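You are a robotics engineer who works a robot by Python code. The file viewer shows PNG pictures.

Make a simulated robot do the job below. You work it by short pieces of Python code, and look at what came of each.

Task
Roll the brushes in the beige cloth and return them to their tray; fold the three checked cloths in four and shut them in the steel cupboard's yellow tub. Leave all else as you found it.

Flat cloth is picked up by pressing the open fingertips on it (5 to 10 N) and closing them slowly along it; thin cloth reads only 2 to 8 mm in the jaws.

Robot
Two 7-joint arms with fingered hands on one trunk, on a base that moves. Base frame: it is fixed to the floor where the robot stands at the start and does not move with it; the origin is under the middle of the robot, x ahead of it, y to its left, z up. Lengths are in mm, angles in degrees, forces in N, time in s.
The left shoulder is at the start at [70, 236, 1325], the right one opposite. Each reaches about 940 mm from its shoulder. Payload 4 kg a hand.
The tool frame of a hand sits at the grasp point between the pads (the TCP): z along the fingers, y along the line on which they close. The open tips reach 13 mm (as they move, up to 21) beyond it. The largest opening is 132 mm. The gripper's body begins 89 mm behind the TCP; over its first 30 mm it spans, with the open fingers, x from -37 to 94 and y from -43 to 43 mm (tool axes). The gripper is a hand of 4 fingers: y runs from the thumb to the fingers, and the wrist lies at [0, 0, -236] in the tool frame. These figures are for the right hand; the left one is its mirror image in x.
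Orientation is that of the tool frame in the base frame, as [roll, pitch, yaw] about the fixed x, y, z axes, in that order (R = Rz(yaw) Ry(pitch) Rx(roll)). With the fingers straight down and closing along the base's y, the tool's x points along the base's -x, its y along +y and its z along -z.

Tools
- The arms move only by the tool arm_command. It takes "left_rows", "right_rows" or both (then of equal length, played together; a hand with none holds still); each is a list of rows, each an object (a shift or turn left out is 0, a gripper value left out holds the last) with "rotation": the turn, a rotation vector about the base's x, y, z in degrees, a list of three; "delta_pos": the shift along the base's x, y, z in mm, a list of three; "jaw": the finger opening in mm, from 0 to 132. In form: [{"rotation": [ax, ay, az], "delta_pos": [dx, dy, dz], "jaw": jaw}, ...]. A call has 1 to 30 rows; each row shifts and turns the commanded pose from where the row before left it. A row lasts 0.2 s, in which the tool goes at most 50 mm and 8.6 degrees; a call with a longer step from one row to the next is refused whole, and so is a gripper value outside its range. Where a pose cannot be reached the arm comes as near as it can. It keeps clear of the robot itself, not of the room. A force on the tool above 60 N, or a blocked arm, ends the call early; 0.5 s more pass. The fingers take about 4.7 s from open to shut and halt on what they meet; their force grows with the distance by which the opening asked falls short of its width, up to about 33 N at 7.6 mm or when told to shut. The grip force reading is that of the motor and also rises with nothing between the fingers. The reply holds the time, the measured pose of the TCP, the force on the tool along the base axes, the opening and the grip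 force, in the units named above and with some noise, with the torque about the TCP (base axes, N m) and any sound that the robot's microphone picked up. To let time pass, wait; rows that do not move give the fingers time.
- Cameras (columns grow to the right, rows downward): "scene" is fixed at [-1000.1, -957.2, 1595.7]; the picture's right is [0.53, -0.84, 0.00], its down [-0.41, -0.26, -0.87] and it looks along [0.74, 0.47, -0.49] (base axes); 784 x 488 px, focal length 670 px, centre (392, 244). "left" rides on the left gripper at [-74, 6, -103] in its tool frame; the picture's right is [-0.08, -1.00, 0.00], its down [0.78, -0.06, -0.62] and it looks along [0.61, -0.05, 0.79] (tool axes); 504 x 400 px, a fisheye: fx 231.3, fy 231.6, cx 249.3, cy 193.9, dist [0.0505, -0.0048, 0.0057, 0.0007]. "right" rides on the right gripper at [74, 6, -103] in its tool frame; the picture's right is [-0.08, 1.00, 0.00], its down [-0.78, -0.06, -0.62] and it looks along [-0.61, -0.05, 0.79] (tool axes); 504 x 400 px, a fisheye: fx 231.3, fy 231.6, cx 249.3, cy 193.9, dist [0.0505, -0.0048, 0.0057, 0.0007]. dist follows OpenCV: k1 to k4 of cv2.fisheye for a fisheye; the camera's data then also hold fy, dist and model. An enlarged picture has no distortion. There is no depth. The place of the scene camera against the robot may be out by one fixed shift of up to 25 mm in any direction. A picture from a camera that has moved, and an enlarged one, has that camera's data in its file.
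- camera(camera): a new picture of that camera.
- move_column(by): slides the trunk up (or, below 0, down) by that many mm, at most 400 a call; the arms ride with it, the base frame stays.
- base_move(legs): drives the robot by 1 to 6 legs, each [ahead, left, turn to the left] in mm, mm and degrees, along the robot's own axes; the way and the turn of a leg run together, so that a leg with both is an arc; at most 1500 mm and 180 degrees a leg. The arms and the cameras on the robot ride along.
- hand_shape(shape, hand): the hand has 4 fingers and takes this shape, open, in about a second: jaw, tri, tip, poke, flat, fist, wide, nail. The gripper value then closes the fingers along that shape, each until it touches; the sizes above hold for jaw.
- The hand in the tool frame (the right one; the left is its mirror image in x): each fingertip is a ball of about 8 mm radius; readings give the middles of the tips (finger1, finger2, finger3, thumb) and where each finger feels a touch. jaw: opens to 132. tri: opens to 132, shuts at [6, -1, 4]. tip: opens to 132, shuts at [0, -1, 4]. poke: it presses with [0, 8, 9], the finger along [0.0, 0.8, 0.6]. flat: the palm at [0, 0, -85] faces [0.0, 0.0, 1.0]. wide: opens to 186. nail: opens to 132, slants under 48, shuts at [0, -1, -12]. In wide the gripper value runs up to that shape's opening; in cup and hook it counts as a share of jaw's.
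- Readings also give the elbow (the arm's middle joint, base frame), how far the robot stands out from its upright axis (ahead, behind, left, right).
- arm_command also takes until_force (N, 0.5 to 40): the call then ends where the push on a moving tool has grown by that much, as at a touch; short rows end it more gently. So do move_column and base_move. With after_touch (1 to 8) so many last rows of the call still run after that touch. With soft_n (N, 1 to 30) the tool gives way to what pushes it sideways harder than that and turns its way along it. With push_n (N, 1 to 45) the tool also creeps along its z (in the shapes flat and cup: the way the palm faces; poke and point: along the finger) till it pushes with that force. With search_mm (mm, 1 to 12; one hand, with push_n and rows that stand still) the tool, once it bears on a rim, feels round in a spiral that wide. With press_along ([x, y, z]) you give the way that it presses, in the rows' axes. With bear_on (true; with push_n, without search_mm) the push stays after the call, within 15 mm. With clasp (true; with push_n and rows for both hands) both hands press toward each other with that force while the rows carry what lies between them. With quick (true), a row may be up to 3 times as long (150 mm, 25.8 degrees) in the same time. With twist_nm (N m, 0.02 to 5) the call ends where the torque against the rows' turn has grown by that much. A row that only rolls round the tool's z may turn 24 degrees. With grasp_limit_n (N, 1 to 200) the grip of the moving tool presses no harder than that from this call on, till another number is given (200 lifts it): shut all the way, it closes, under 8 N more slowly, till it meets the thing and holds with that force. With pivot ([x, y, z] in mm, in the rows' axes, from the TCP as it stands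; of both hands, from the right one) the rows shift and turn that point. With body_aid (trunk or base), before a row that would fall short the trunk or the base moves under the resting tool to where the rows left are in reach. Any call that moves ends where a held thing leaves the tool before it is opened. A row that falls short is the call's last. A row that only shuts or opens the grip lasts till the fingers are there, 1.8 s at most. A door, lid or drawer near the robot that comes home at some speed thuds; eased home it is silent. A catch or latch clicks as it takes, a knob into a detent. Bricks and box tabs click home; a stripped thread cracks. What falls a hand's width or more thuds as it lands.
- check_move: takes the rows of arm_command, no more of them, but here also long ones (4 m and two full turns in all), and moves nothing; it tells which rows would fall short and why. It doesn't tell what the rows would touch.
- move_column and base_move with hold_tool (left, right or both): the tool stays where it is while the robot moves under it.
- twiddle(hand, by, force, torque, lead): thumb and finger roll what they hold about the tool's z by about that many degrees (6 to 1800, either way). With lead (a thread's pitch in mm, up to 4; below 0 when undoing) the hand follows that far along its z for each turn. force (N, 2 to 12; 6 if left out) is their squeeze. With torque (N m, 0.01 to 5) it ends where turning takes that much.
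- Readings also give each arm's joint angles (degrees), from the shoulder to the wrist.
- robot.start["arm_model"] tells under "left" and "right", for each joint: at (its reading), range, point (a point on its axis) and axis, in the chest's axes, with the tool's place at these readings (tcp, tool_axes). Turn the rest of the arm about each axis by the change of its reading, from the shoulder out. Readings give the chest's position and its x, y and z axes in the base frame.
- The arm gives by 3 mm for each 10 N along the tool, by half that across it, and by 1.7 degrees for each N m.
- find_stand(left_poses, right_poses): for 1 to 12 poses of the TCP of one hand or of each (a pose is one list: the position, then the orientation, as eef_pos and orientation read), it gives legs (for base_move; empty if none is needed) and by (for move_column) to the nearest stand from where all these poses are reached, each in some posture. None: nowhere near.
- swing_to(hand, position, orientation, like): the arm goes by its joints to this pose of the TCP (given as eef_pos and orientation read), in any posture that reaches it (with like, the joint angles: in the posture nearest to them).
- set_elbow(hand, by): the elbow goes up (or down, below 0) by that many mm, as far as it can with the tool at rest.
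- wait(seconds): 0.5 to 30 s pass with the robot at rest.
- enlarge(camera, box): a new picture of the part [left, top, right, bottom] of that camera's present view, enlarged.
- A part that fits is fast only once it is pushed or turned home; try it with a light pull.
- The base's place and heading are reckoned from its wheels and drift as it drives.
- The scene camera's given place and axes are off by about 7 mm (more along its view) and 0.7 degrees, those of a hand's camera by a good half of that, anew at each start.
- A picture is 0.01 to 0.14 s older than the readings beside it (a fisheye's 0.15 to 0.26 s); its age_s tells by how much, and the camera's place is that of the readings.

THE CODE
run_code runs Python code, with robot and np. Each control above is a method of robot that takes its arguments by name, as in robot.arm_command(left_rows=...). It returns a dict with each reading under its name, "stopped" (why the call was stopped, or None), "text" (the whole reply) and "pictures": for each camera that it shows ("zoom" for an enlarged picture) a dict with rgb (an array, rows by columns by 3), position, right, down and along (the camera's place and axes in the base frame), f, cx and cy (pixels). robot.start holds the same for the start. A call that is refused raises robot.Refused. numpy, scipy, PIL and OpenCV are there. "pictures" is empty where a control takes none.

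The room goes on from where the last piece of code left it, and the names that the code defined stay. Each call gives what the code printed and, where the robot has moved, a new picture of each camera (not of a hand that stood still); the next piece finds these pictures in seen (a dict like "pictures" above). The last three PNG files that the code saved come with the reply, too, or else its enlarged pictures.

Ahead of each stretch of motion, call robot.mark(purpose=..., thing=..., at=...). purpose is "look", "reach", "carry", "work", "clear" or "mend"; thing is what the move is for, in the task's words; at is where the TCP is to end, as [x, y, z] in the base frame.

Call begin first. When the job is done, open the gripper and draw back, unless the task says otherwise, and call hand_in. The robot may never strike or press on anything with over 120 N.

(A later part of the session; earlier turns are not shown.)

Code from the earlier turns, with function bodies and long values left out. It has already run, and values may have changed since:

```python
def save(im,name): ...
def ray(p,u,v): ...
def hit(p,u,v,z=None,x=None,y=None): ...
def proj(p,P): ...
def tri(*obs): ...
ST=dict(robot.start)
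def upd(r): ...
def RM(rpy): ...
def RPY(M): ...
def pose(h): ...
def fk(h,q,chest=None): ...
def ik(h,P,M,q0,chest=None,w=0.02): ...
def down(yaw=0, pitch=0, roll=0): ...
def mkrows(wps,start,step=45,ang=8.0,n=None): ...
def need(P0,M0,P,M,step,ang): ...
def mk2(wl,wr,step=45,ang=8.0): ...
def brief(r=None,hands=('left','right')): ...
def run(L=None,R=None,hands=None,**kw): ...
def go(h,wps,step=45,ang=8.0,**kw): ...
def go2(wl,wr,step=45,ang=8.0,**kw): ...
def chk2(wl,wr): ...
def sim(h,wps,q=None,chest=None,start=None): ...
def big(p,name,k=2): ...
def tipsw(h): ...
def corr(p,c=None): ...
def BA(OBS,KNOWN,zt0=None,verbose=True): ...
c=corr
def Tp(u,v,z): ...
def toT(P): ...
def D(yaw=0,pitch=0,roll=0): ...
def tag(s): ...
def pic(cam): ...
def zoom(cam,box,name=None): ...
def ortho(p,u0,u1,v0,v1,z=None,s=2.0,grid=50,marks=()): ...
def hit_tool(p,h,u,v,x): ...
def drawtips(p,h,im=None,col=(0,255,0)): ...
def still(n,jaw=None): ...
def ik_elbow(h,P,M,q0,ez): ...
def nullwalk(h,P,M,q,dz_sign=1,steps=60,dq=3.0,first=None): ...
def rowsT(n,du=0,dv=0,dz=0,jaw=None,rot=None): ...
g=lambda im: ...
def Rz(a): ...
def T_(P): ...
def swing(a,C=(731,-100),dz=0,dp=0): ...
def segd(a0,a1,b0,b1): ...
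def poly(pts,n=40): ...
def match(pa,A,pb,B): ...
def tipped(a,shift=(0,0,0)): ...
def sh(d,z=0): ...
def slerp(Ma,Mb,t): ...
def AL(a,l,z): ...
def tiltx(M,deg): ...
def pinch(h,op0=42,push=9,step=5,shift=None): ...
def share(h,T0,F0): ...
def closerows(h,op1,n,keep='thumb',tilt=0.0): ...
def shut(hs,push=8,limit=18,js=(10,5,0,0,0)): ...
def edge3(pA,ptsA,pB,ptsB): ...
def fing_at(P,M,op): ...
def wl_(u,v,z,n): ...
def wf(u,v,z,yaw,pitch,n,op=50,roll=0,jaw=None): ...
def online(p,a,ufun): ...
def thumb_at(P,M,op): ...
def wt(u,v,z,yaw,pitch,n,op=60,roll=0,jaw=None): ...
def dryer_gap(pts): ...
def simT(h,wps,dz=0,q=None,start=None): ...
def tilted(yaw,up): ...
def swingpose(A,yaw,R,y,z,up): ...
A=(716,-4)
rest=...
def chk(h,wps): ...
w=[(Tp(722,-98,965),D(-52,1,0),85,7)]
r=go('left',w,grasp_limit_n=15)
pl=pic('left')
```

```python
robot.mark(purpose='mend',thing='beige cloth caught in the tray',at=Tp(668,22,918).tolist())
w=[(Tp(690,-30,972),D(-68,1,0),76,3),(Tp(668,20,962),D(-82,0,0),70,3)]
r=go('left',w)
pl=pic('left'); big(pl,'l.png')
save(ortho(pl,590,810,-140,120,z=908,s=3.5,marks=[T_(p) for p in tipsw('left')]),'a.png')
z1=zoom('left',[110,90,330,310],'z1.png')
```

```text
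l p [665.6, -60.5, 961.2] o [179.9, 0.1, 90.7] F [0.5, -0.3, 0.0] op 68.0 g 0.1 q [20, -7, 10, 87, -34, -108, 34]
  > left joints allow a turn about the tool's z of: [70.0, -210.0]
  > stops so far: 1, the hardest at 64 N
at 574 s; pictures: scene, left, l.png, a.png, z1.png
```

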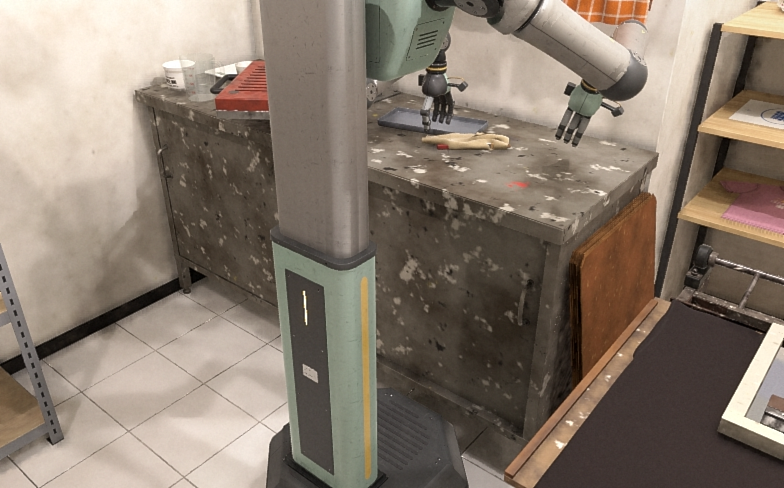

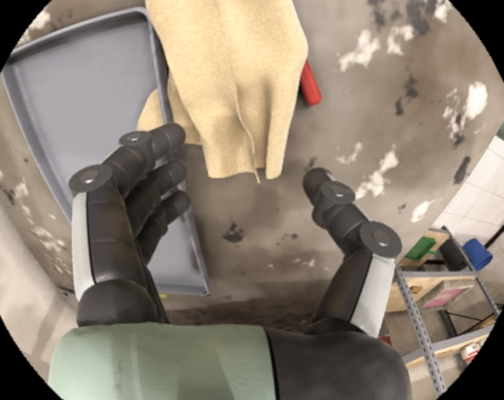

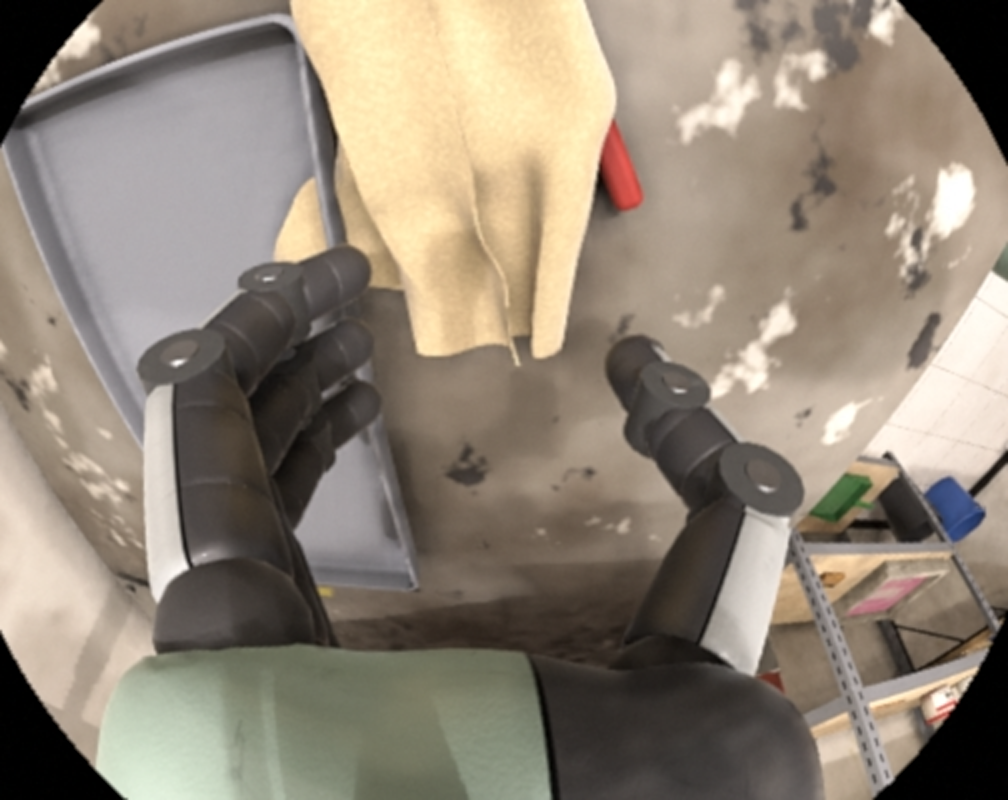

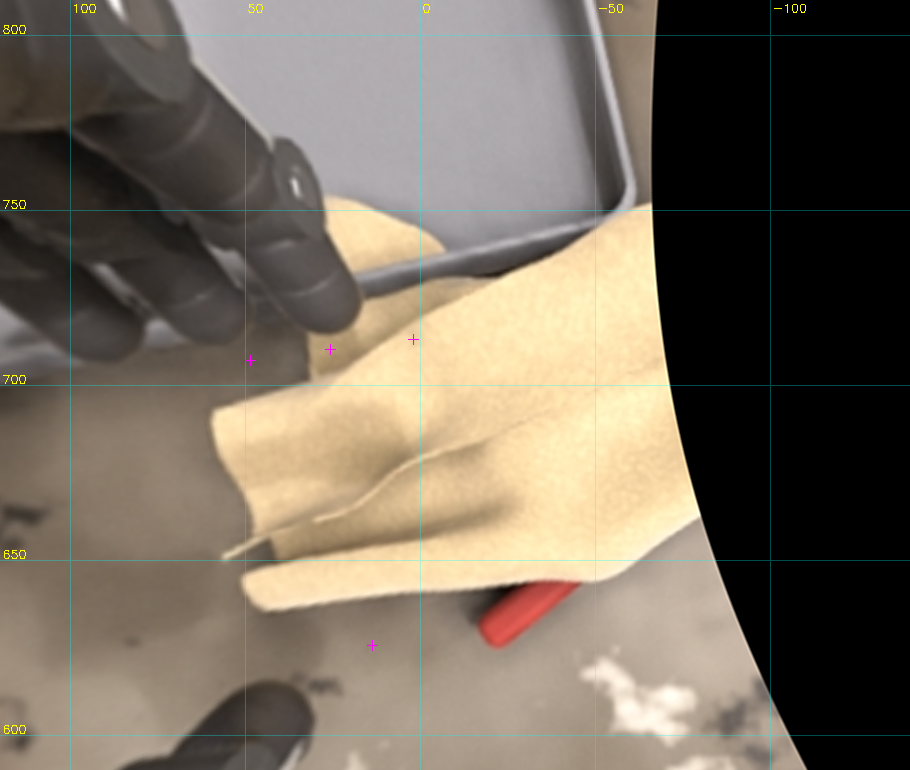

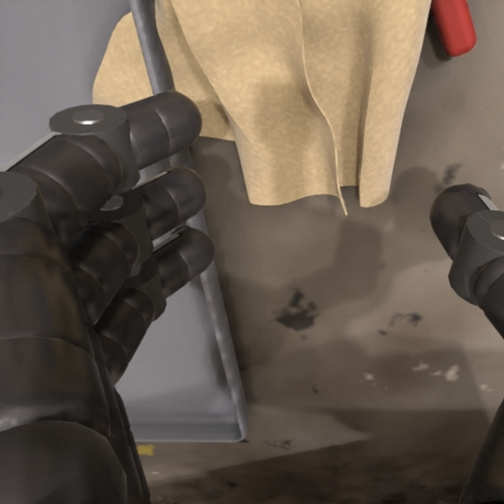

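```python
Mg=D(-82,0,0)
T0=np.array(ST['left_torque']);F0=np.array(ST['left_wrist_force'])
r=go('left',[(Tp(664,19,935),Mg,62,3),(Tp(664,19,920),Mg,62,3)],until_force=6)
r=run(L=still(4),push_n=7)
print(T_(pose('left')[0]),share('left',T0,F0),[T_(p) for p in tipsw('left')])
P,M=pose('left')
rows=closerows('left',18,10,keep='thumb')
for x in rows: x['delta_pos']=[0.5*d for d in x['delta_pos']]
r=run(L=rows,push_n=7,grasp_limit_n=18)
r=shut(['left'],push=5,limit=18)
print(T_(pose('left')[0]),[T_(p) for p in tipsw('left')],ST.get('left_touch'))
pl=pic('left'); big(pl,'l.png')
z3=zoom('scene',[400,110,520,185],'z3.png')
```

```text
l p [661.5, -60.7, 920.7] o [180.0, 0.0, 91.4] F [-0.2, -0.2, 0.1] op 61.5 g 0.0 q [18, -4, 7, 82, -33, -101, 36]
  > left joints allow a turn about the tool's z of: [240.0, -220.0]
  > stops so far: 1, the hardest at 64 N
l p [662.0, -60.2, 915.5] o [179.4, 0.2, 91.5] F [-0.8, 0.7, 6.6] op 61.2 g 0.0 q [18, -4, 6, 82, -33, -100, 36]
  > left joints allow a turn about the tool's z of: [250.0, -220.0]
  > stops so far: 1, the hardest at 64 N
[664.4  19.8 915.5] (np.float64(6.6), 'fingers', np.float64(7.4), 'thumb', np.float64(-0.7)) [array([705. ,   2.1, 911.4]), array([702.5,  25.9, 911.2]), array([700. ,  48.3, 910.4]), array([625.6,  14. , 911.2])]
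l p [652.3, -60.9, 915.3] o [179.3, 0.3, 91.5] F [2.0, 0.0, 7.3] op 22.0 g 1.0 q [16, -4, 6, 84, -33, -100, 36]
  > left joints allow a turn about the tool's z of: [240.0, -220.0]
  > stops so far: 1, the hardest at 64 N
l p [651.0, -60.5, 914.8] o [179.7, 0.0, 91.4] F [0.7, 0.1, 5.5] op 10.0 g 18.2 q [16, -4, 6, 84, -33, -101, 36]
  > left joints allow a turn about the tool's z of: [240.0, -220.0]
  > stops so far: 1, the hardest at 64 N
[653.6  18.1 914.8] [array([666.8,  -3.3, 911.5]), array([667.7,  20.7, 910.6]), array([657. ,  42.1, 912.1]), array([647.9,  17.8, 915.5])] [[-23.5, 43.7, -7.0], None, None, None]
at 582 s; pictures: scene, left, l.png, z3.png
```

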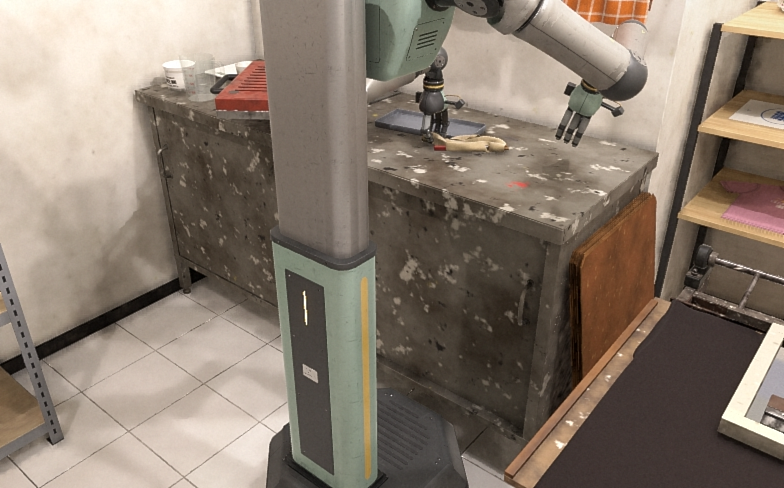

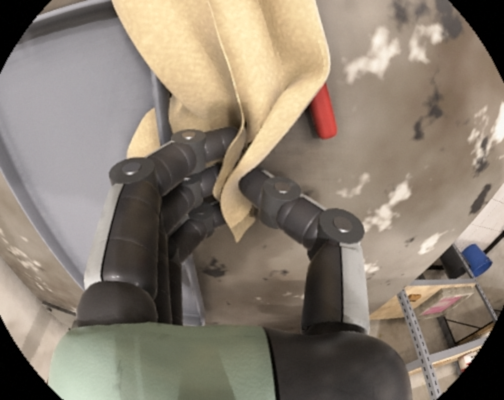

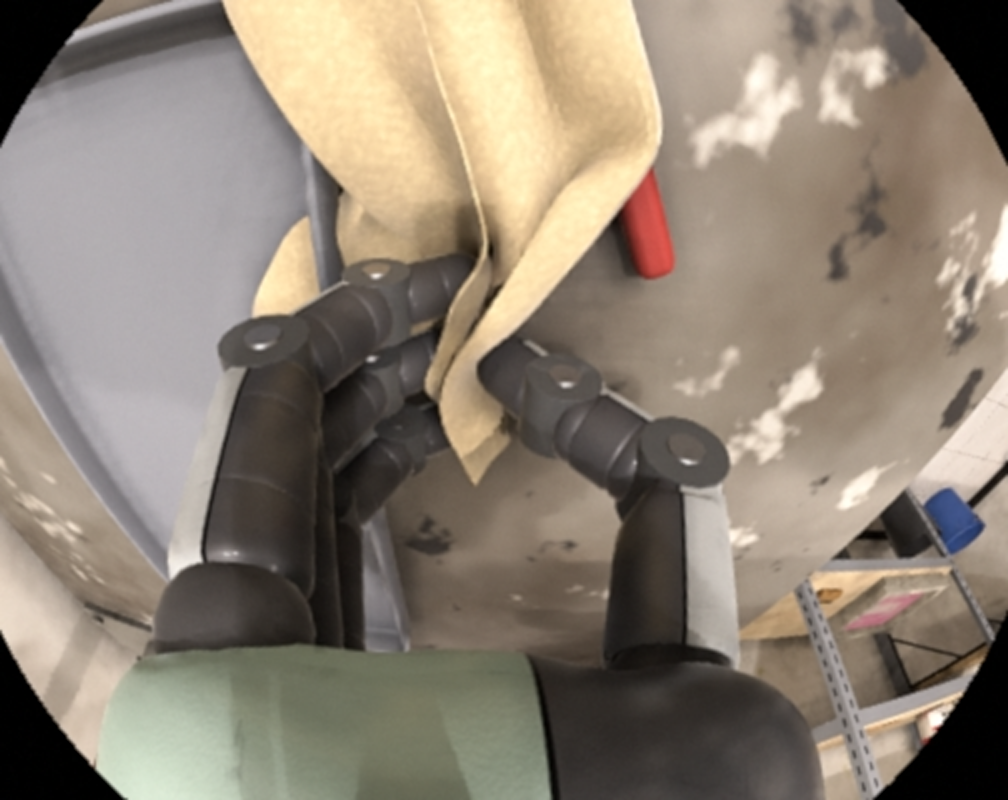

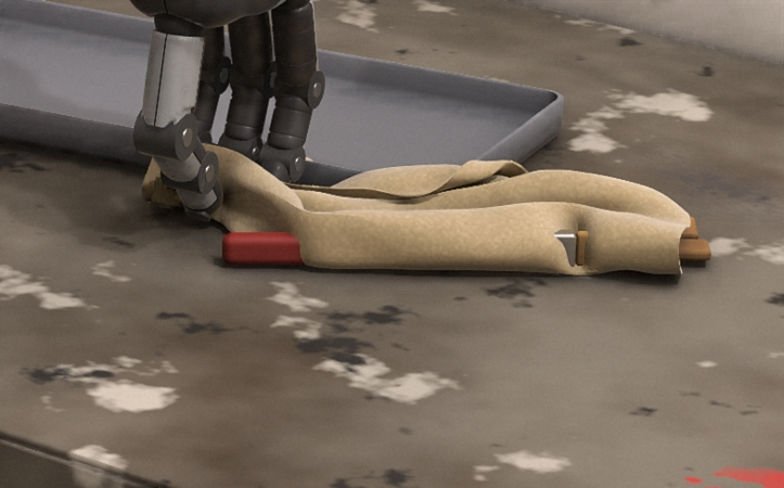

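```python
w=[(Tp(660,18,932),Mg,None,2),(Tp(682,20,952),Mg,None,3),(Tp(692,22,985),Mg,None,5)]
r=go('left',w,until_force=5)
print(T_(pose('left')[0]),ST.get('left_touch'))
pl=pic('left'); big(pl,'l.png')
z3=zoom('scene',[385,95,520,180],'z3.png')
z2=zoom('right',[190,200,330,340],'z2.png')
```

```text
l p [688.8, -60.8, 982.3] o [-179.5, -0.2, 90.9] F [0.1, 0.0, -0.6] op 4.2 g 18.1 q [24, -7, 10, 84, -32, -110, 32]
  > left joints allow a turn about the tool's z of: [230.0, -200.0]
  > stops so far: 1, the hardest at 64 N
[691.1  22.4 982.3] [[-23.5, 43.7, -7.0], None, None, None]
at 590 s; pictures: scene, left, l.png, z3.png, z2.png
```

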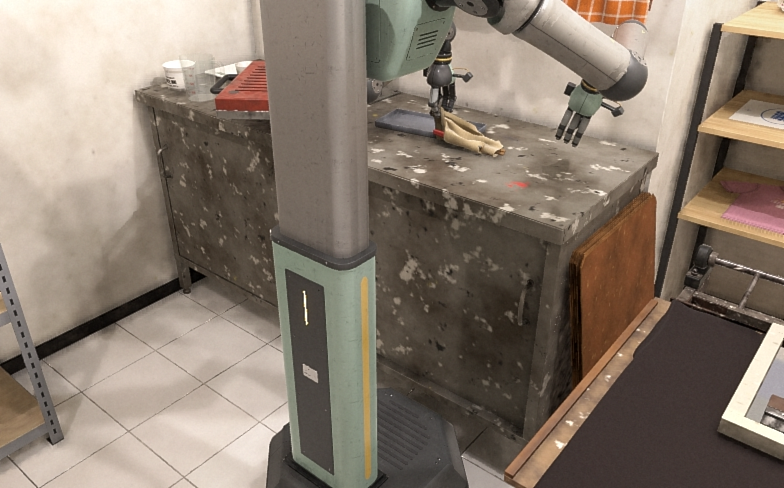

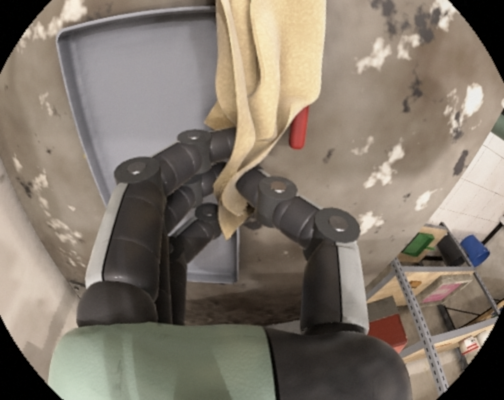

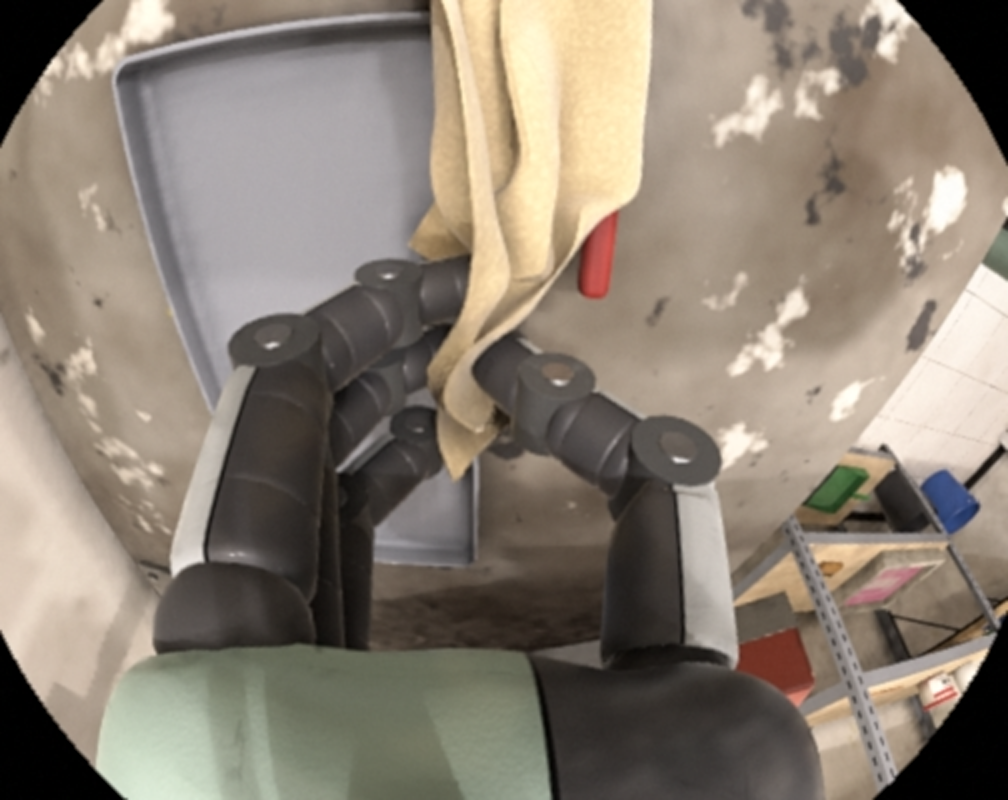

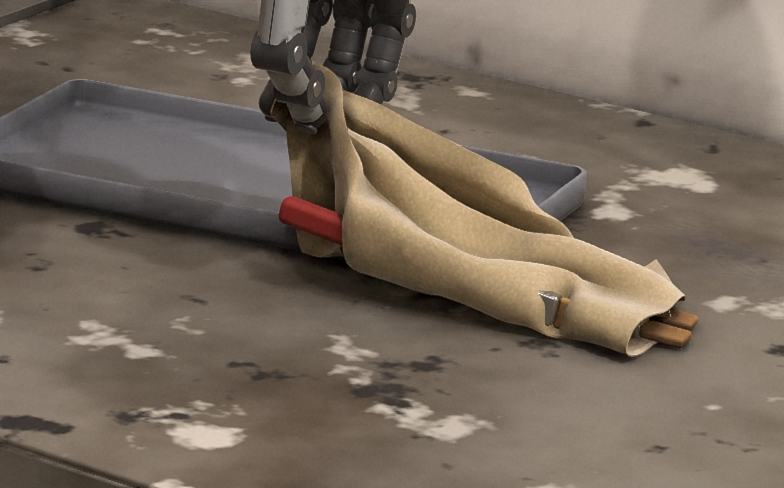

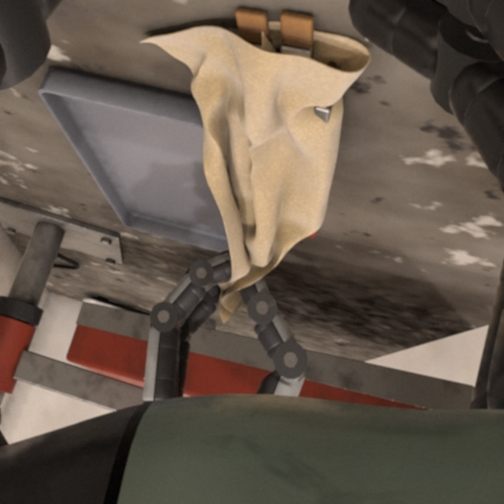

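```python
w=[(Tp(692,20,1012),Mg,None,6)]
r=go('left',w,until_force=4)
print(T_(pose('left')[0]))
pl=pic('left'); 
z1=zoom('left',[150,50,310,210],'z1.png')
z3=zoom('scene',[385,85,520,170],'z3.png')
z4=zoom('scene',[415,108,470,145],'z4.png')
```

```text
l p [689.9, -63.5, 1012.3] o [-179.7, 0.2, 90.9] F [-0.3, -0.1, -1.1] op 1.0 g 18.0 q [26, -9, 11, 87, -31, -114, 30]
  > left joints allow a turn about the tool's z of: [210.0, -190.0]
  > stops so far: 1, the hardest at 64 N
[ 692.5   19.8 1012.3]
at 592 s; pictures: scene, left, z1.png, z3.png, z4.png
```

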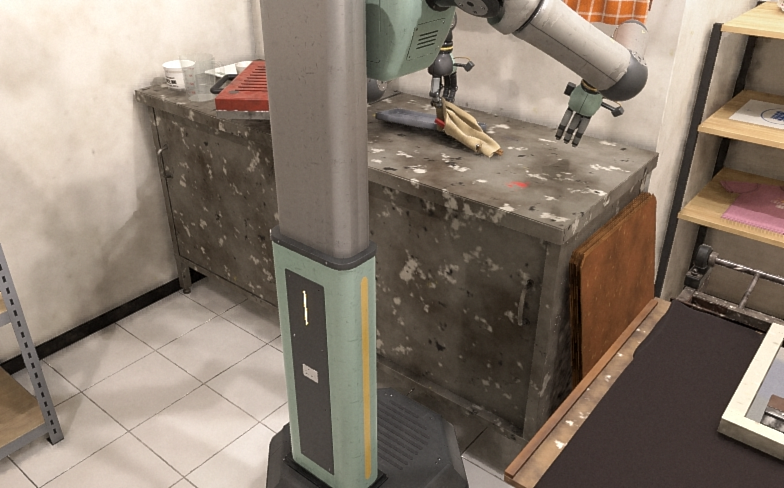

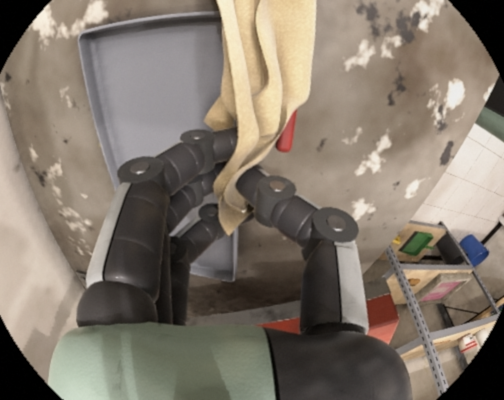

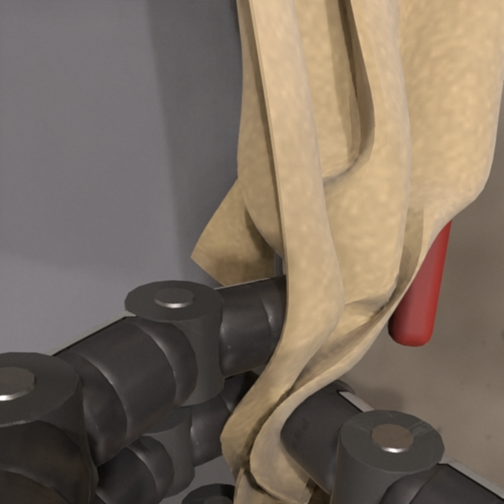

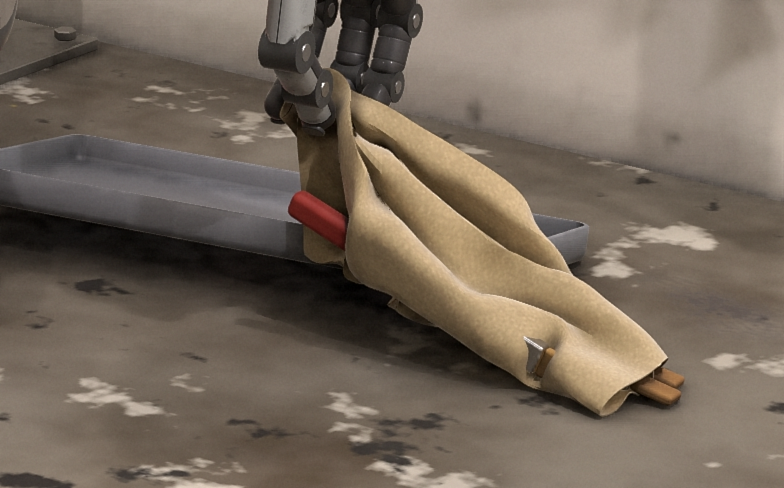

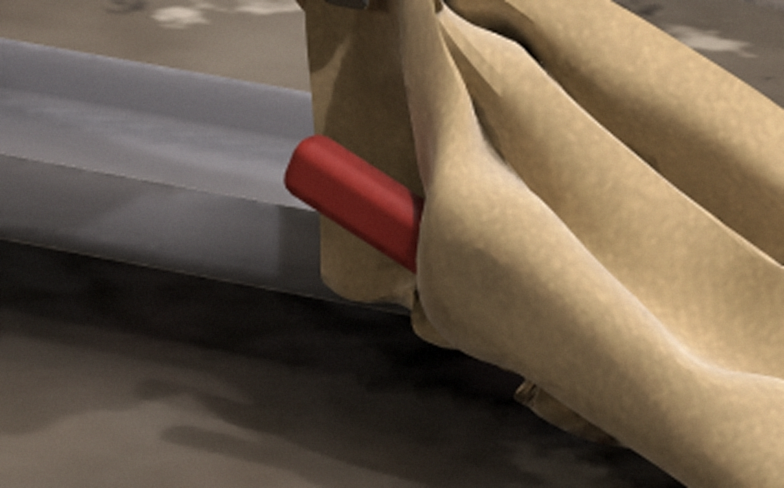

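```python
w=[(Tp(692,21,984),Mg,None,6),(Tp(672,18,965),Mg,None,3),(Tp(648,14,938),Mg,None,3),(Tp(636,12,921),Mg,None,3)]
r=go('left',w)
robot.mark(purpose='reach',thing='brushes in the beige cloth',at=Tp(690,-100,918).tolist())
w=[(Tp(636,12,922),Mg,45,5),(Tp(640,8,965),Mg,60,3),(Tp(690,-70,975),D(-65,0,0),90,5)]
r=go('left',w)
pl=pic('left'); big(pl,'l.png')
save(ortho(pl,570,830,-220,100,z=912,s=3,marks=[T_(p) for p in tipsw('left')]),'a.png')
z3=zoom('scene',[400,115,520,180],'z3.png')
```

```text
l p [633.1, -64.5, 923.7] o [179.4, 0.0, 91.4] F [0.2, -0.2, 7.0] op 1.0 g 17.6 q [13, -6, 6, 90, -31, -103, 35]
  > left joints allow a turn about the tool's z of: [70.0, -210.0]
  > stops so far: 1, the hardest at 64 N
l p [676.3, -153.4, 972.7] o [-179.5, -0.2, 107.8] F [-0.3, 0.0, 0.2] op 86.5 g 0.0 q [24, -8, -5, 81, -20, -106, 52]
  > left joints allow a turn about the tool's z of: [60.0, -190.0]
  > stops so far: 1, the hardest at 64 N
at 599 s; pictures: scene, left, l.png, a.png, z3.png
```

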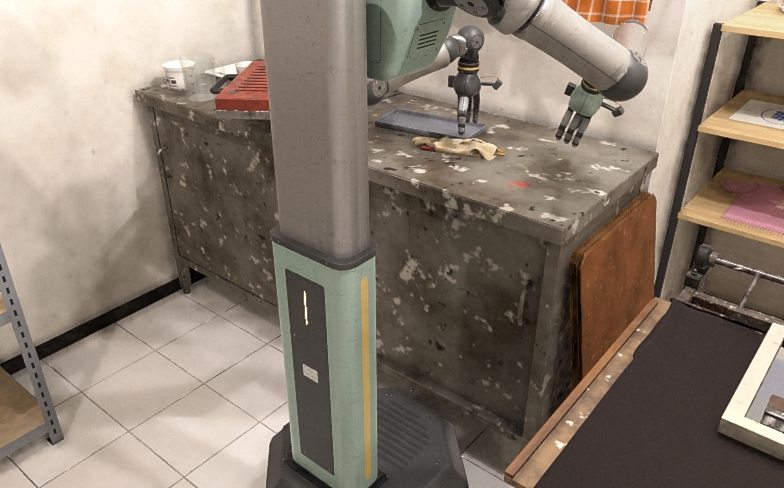

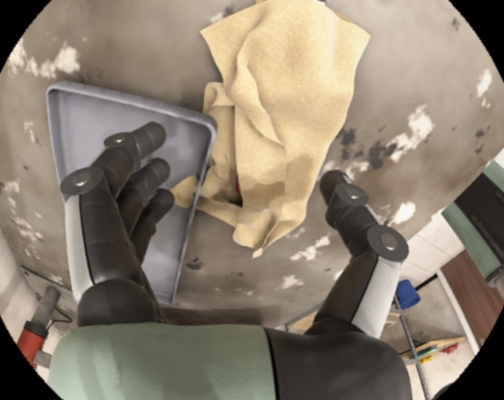

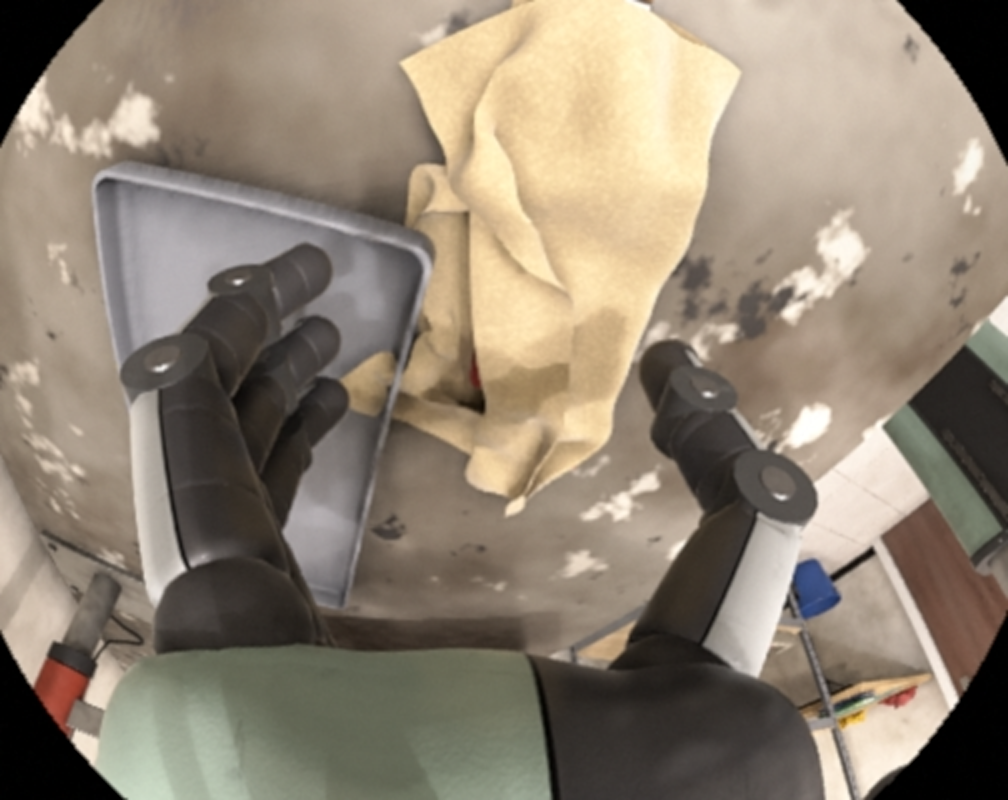

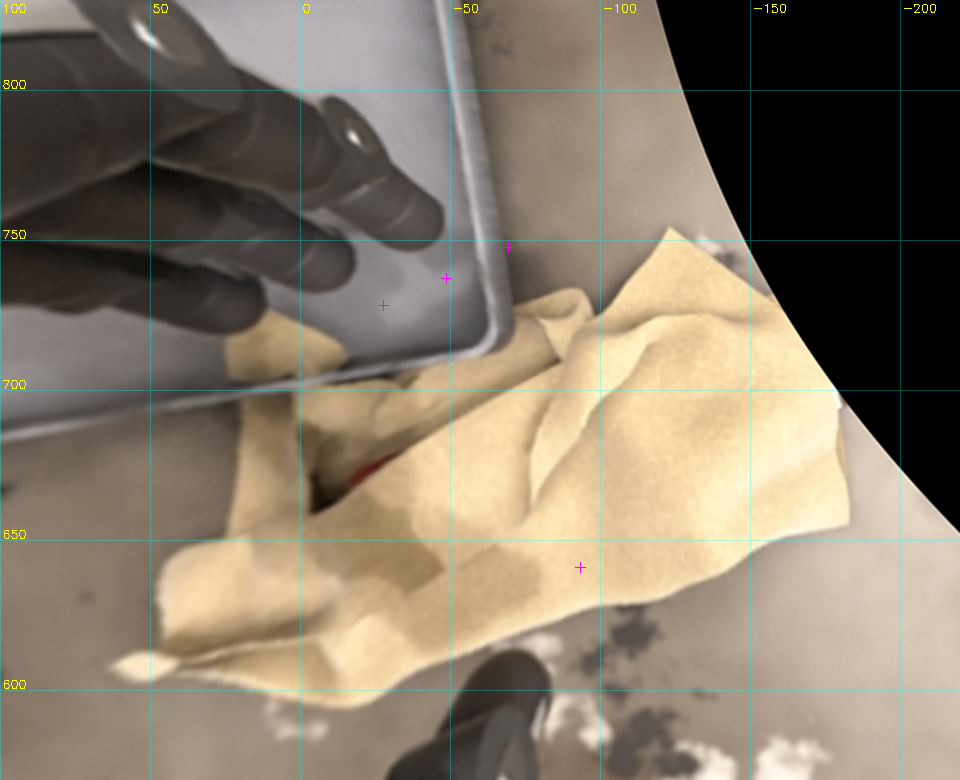

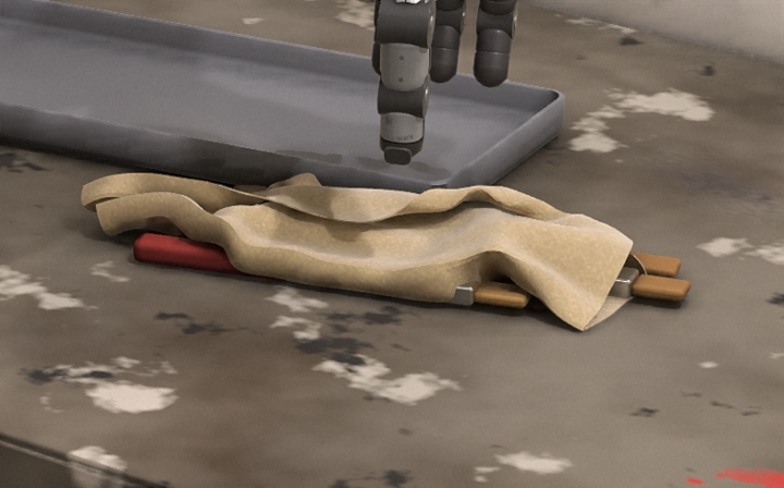

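```python
z2=zoom('right',[160,145,310,295],'z2.png')
z4=zoom('scene',[460,130,515,168],'z4.png')
z1=zoom('left',[170,0,340,170],'z1.png')
```

```text
at 599 s; pictures: z2.png, z4.png, z1.png
```

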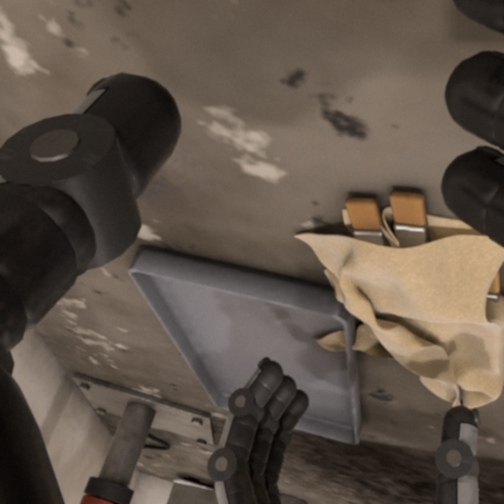

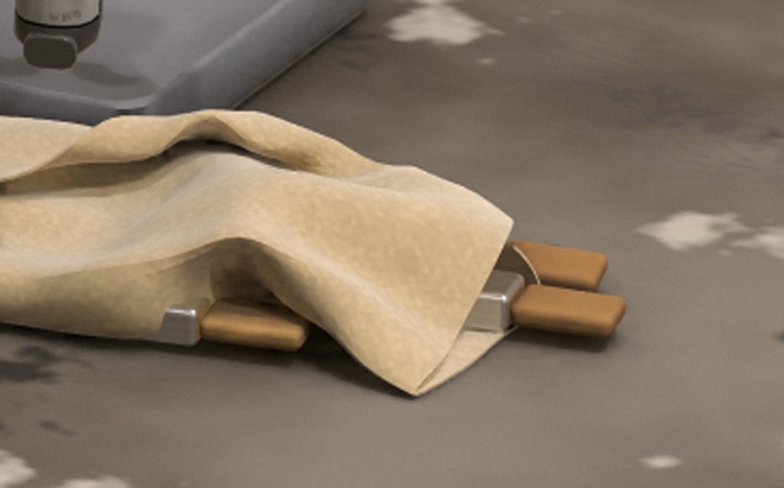

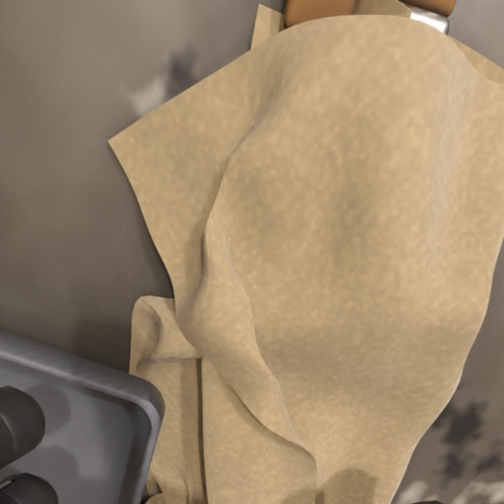

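```python
for nm,a,b in [('far tip',(361,197),(604,260)),('near tip',(407,190),(620,304)),('near ferrule',(410,226),(515,290))]:
    P,res=tri((c(z2),*a),(c(z4),*b)); print(nm,T_(P),res)
print('far ferrule',T_(hit(c(z2),367,231,z=912)))
P,res=tri((c(z2),295,236),(c(z1),107,142)); print('Tcorner',T_(P),res)
print('third tip',T_(hit(c(z4),304,320,z=908)),'ferrule',T_(hit(c(z4),200,315,z=910)),'handle tip',T_(hit(c(z3),137,245,z=909)))
print('far handle',T_(hit(c(pl),238,188,z=910)))
print('ridge');edge3(z1,[(235,150),(208,230),(230,300),(260,385)],z4,[(420,170),(370,160),(320,140),(260,115),(210,111),(150,118),(100,125),(60,165),(0,180)])
```

```text
far tip [ 721.3 -186.7  912.5] [1.5, 1.5]
near tip [ 702.7 -201.9  911.6] [1.6, 1.6]
near ferrule [ 695.1 -179.   913.6] [0.6, 0.6]
far ferrule [ 713.1 -158.   912. ]
Tcorner [ 751.6 -122.7  909.2] [2.8, 2.8]
third tip [ 661.8 -146.6  908. ] ferrule [ 645.5 -130.1  910. ] handle tip [597.9  14.5 909. ]
far handle [671.1 -20.7 910. ]
ridge
(235, 150) [ 724.5 -136.8  922. ] [0.7, 0.7]
(208, 230) [ 723.  -119.8  922.1] [0.1, 0.1]
(230, 300) [ 710.7 -109.4  929.7] [0.0, 0.0]
(260, 385) [692.8 -95.2 934.6] [0.0, 0.0]
at 599 s; pictures: none, as the robot has not moved
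```

```python
robot.mark(purpose='mend',thing='beige cloth',at=Tp(696,-99,931).tolist())
Mg=D(-45,0,0)
w=[(Tp(695,-97,955),Mg,30,12),(Tp(695,-99,931),Mg,30,4)]
r=go('left',w,until_force=5)
print(T_(pose('left')[0]),[T_(p) for p in tipsw('left')])
r=run(L=closerows('left',12,4,keep=None)+still(1,6)+still(3,0),grasp_limit_n=18)
P,M=pose('left')
r=go('left',[(P+Tp(-8,0,16),M,None,3)])
pl=pic('left'); big(pl,'l.png')
z3=zoom('scene',[400,105,520,180],'z3.png')
```

```text
l p [677.8, -181.4, 930.4] o [179.8, 0.2, 128.3] F [-0.3, 0.4, 0.4] op 31.0 g 0.1 q [24, -7, -13, 73, -9, -98, 68]
  > left joints allow a turn about the tool's z of: [310.0, -180.0]
  > stops so far: 1, the hardest at 64 N
[694.7 -98.7 930.4] [array([726.8, -97.8, 926.1]), array([710.7, -82.5, 925.1]), array([694.4, -66.5, 925.2]), array([ 677.3, -116.9,  927.6])]
l p [678.2, -181.6, 930.7] o [179.8, 0.2, 128.2] F [-0.2, 0.3, 0.7] op 5.5 g 18.0 q [24, -7, -13, 73, -9, -98, 68]
  > left joints allow a turn about the tool's z of: [310.0, -180.0]
  > stops so far: 1, the hardest at 64 N
l p [670.3, -180.5, 946.3] o [179.8, 0.2, 128.2] F [-0.4, 0.0, 0.1] op 1.2 g 18.2 q [23, -7, -12, 78, -9, -101, 68]
  > left joints allow a turn about the tool's z of: [300.0, -170.0]
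  > stops so far: 1, the hardest at 64 N
at 607 s; pictures: scene, left, l.png, z3.png
```

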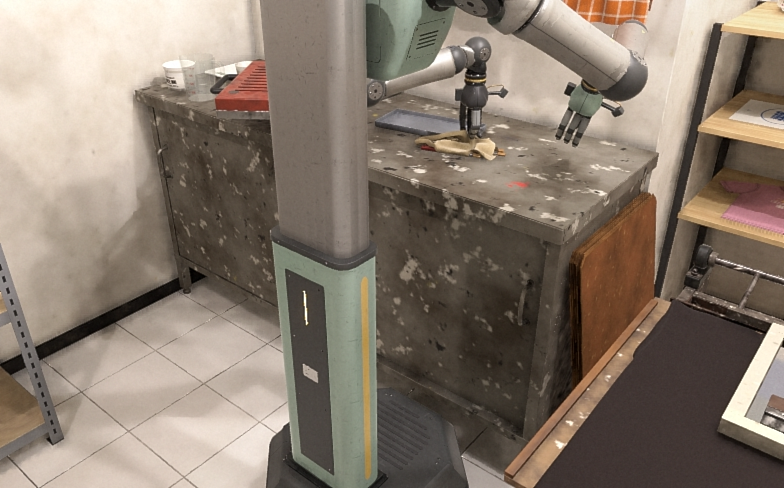

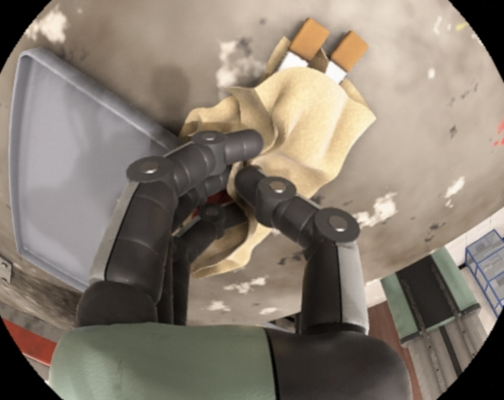

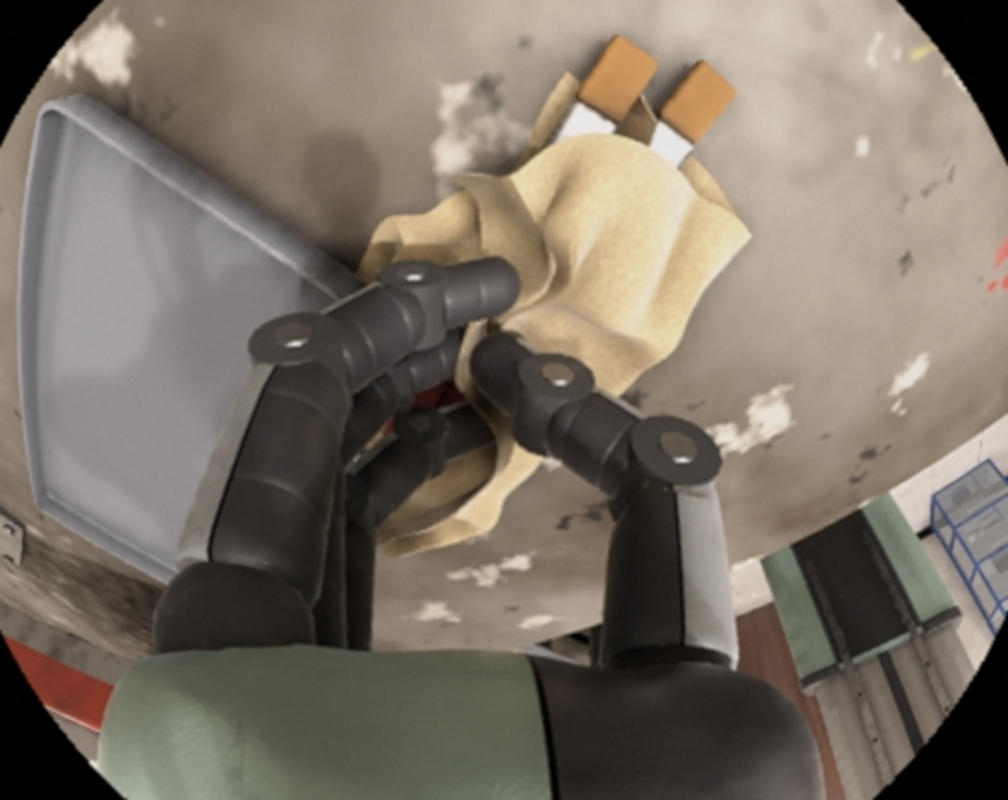

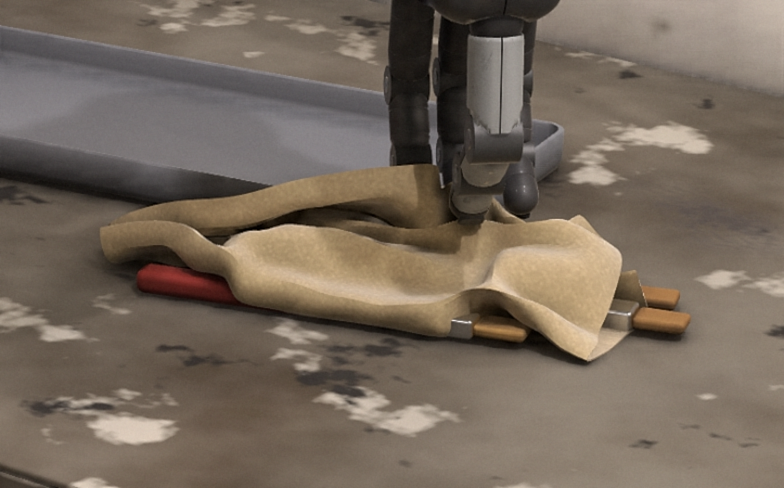

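```python
w=[(Tp(668,-100,972),D(-52,0,0),None,3),(Tp(625,-105,982),D(-60,-3,0),None,4),(Tp(575,-110,968),D(-68,-6,0),None,4),(Tp(540,-112,945),D(-75,-8,0),None,4)]
r=chk('left',w)
if 'every row' in r['text']:
    r=go('left',w,until_force=4)
    pl=pic('left'); big(pl,'l.png')
    z3=zoom('scene',[385,105,525,195],'z3.png')
    z2=zoom('right',[200,130,420,350],'z2.png')
```

```text
every row is in reach
left fingertips at the last pose, as now bent (base frame): [[526.0, -199.0, 943.0], [534.0, -174.0, 937.0], [518.0, -153.0, 944.0], [520.0, -176.0, 946.0]]
l p [521.8, -175.3, 945.2] o [-172.5, -2.0, 98.1] F [0.7, -0.2, -0.5] op 0.0 g 18.5 q [5, -6, -18, 100, -4, -114, 38]
  > left joints allow a turn about the tool's z of: [20.0, -150.0]
  > stops so far: 1, the hardest at 64 N
at 615 s; pictures: scene, left, l.png, z3.png, z2.png
```

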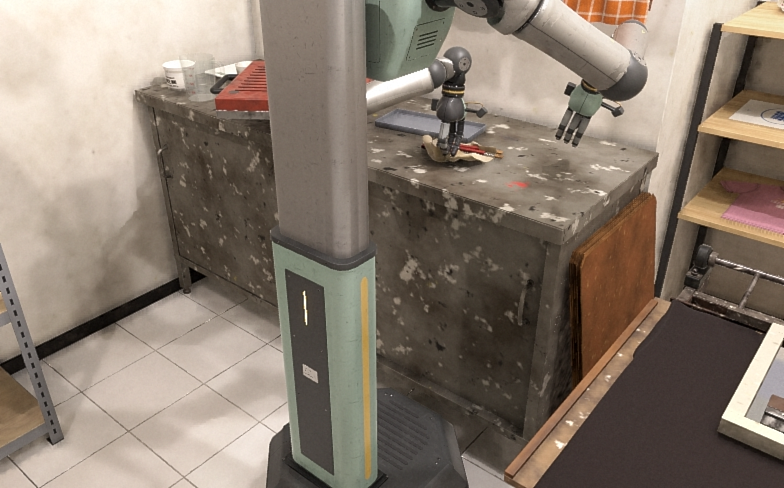

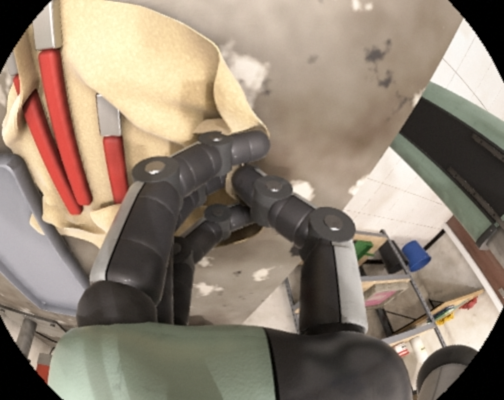

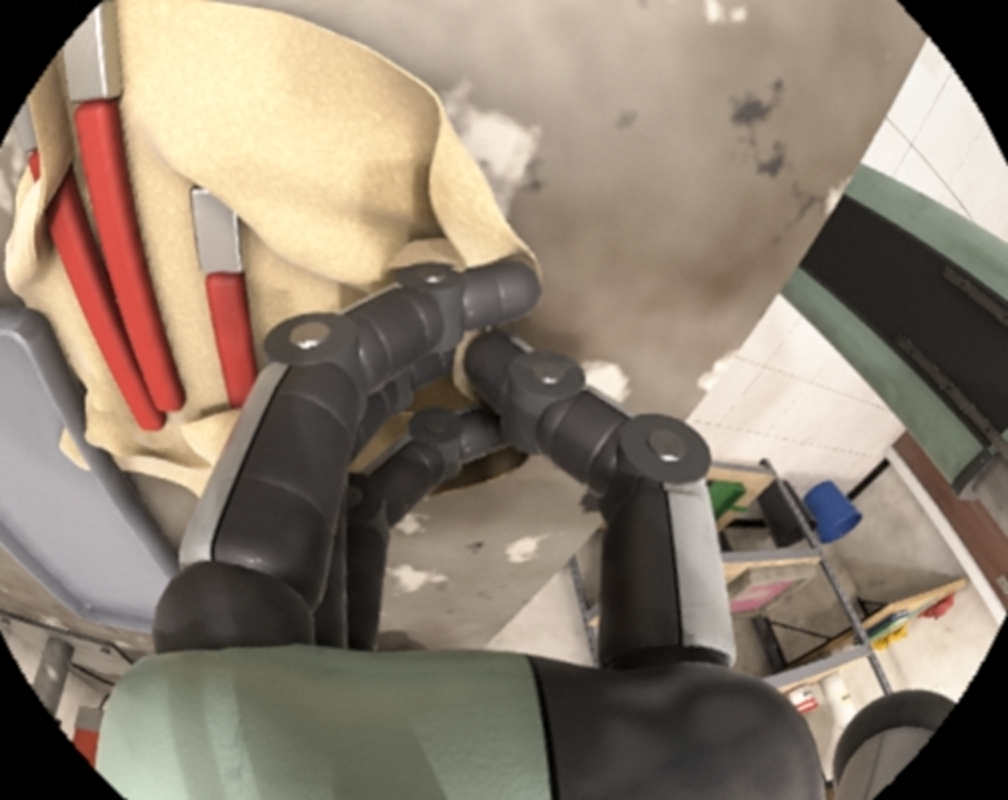

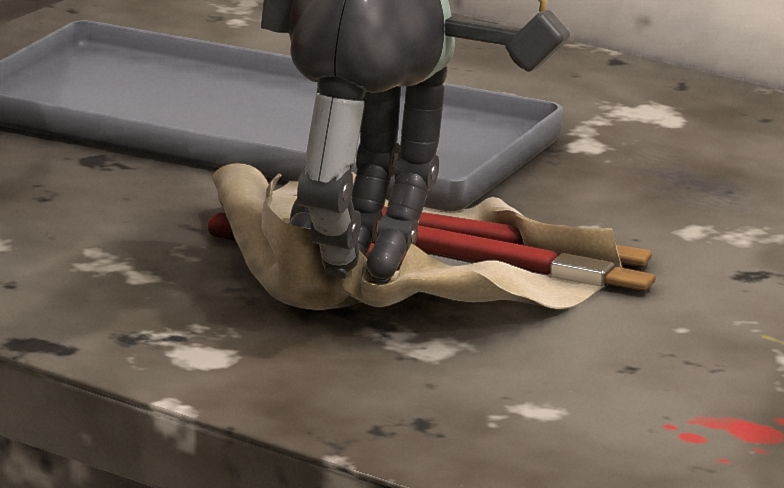

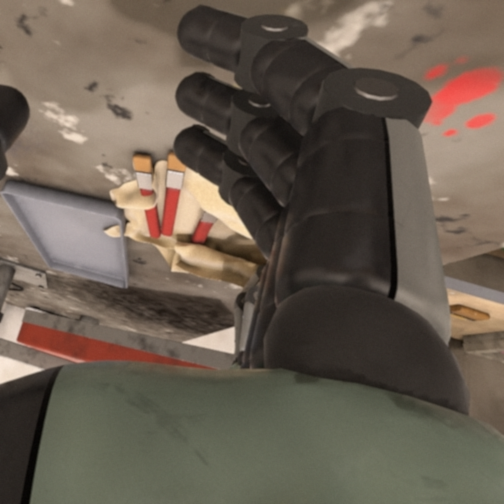

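```python
w=[(Tp(505,-108,932),D(-80,-13,0),None,4),(Tp(500,-108,922),D(-80,-14,0),None,2)]
w2=[(Tp(500,-108,923),D(-80,-14,0),35,4),(Tp(500,-108,965),D(-80,-16,0),45,3),(Tp(600,-80,985),D(-78,-6,0),48,4),(Tp(672,-68,965),D(-76,0,0),48,4)]
wr=[(None,None,None,4),(Tp(730,-400,1015),D(100,12,18),None,3),(Tp(700,-470,1040),D(100,10,18),None,4),(Tp(690,-500,1050),D(100,10,18),None,4)]
r=chk2(w+w2,[(None,None,None)]*2+wr)
if 'every row' in r['text']:
    r=go('left',w)
    robot.mark(purpose='mend',thing='brushes',at=Tp(672,-68,918).tolist())
    r=go2(w2,wr)
    pl=pic('left'); big(pl,'l.png')
    save(ortho(pl,470,790,-230,110,z=910,s=2.8,marks=[T_(p) for p in tipsw('left')]),'a.png')
    z3=zoom('scene',[385,105,525,195],'z3.png')
```

```text
left hand would fall short: row 3, 4, 11, 12, 13 (row 3: joint 6 at its end (1 is at the shoulder); short by 7.0 mm and 2.0 degrees; another posture of the arm reaches the last pose; with body_aid the robot looks for a place from which the rows are in reach)
left fingertips at the last pose, as now bent (base frame): [[658.0, -172.0, 964.0], [672.0, -147.0, 958.0], [653.0, -126.0, 964.0], [658.0, -149.0, 964.0]]
right fingertips at the last pose, as now bent (base frame): [[597.0, -601.0, 1032.0], [594.0, -579.0, 1038.0], [592.0, -557.0, 1044.0], [660.0, -576.0, 1055.0]]
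at 615 s; pictures: scene
```

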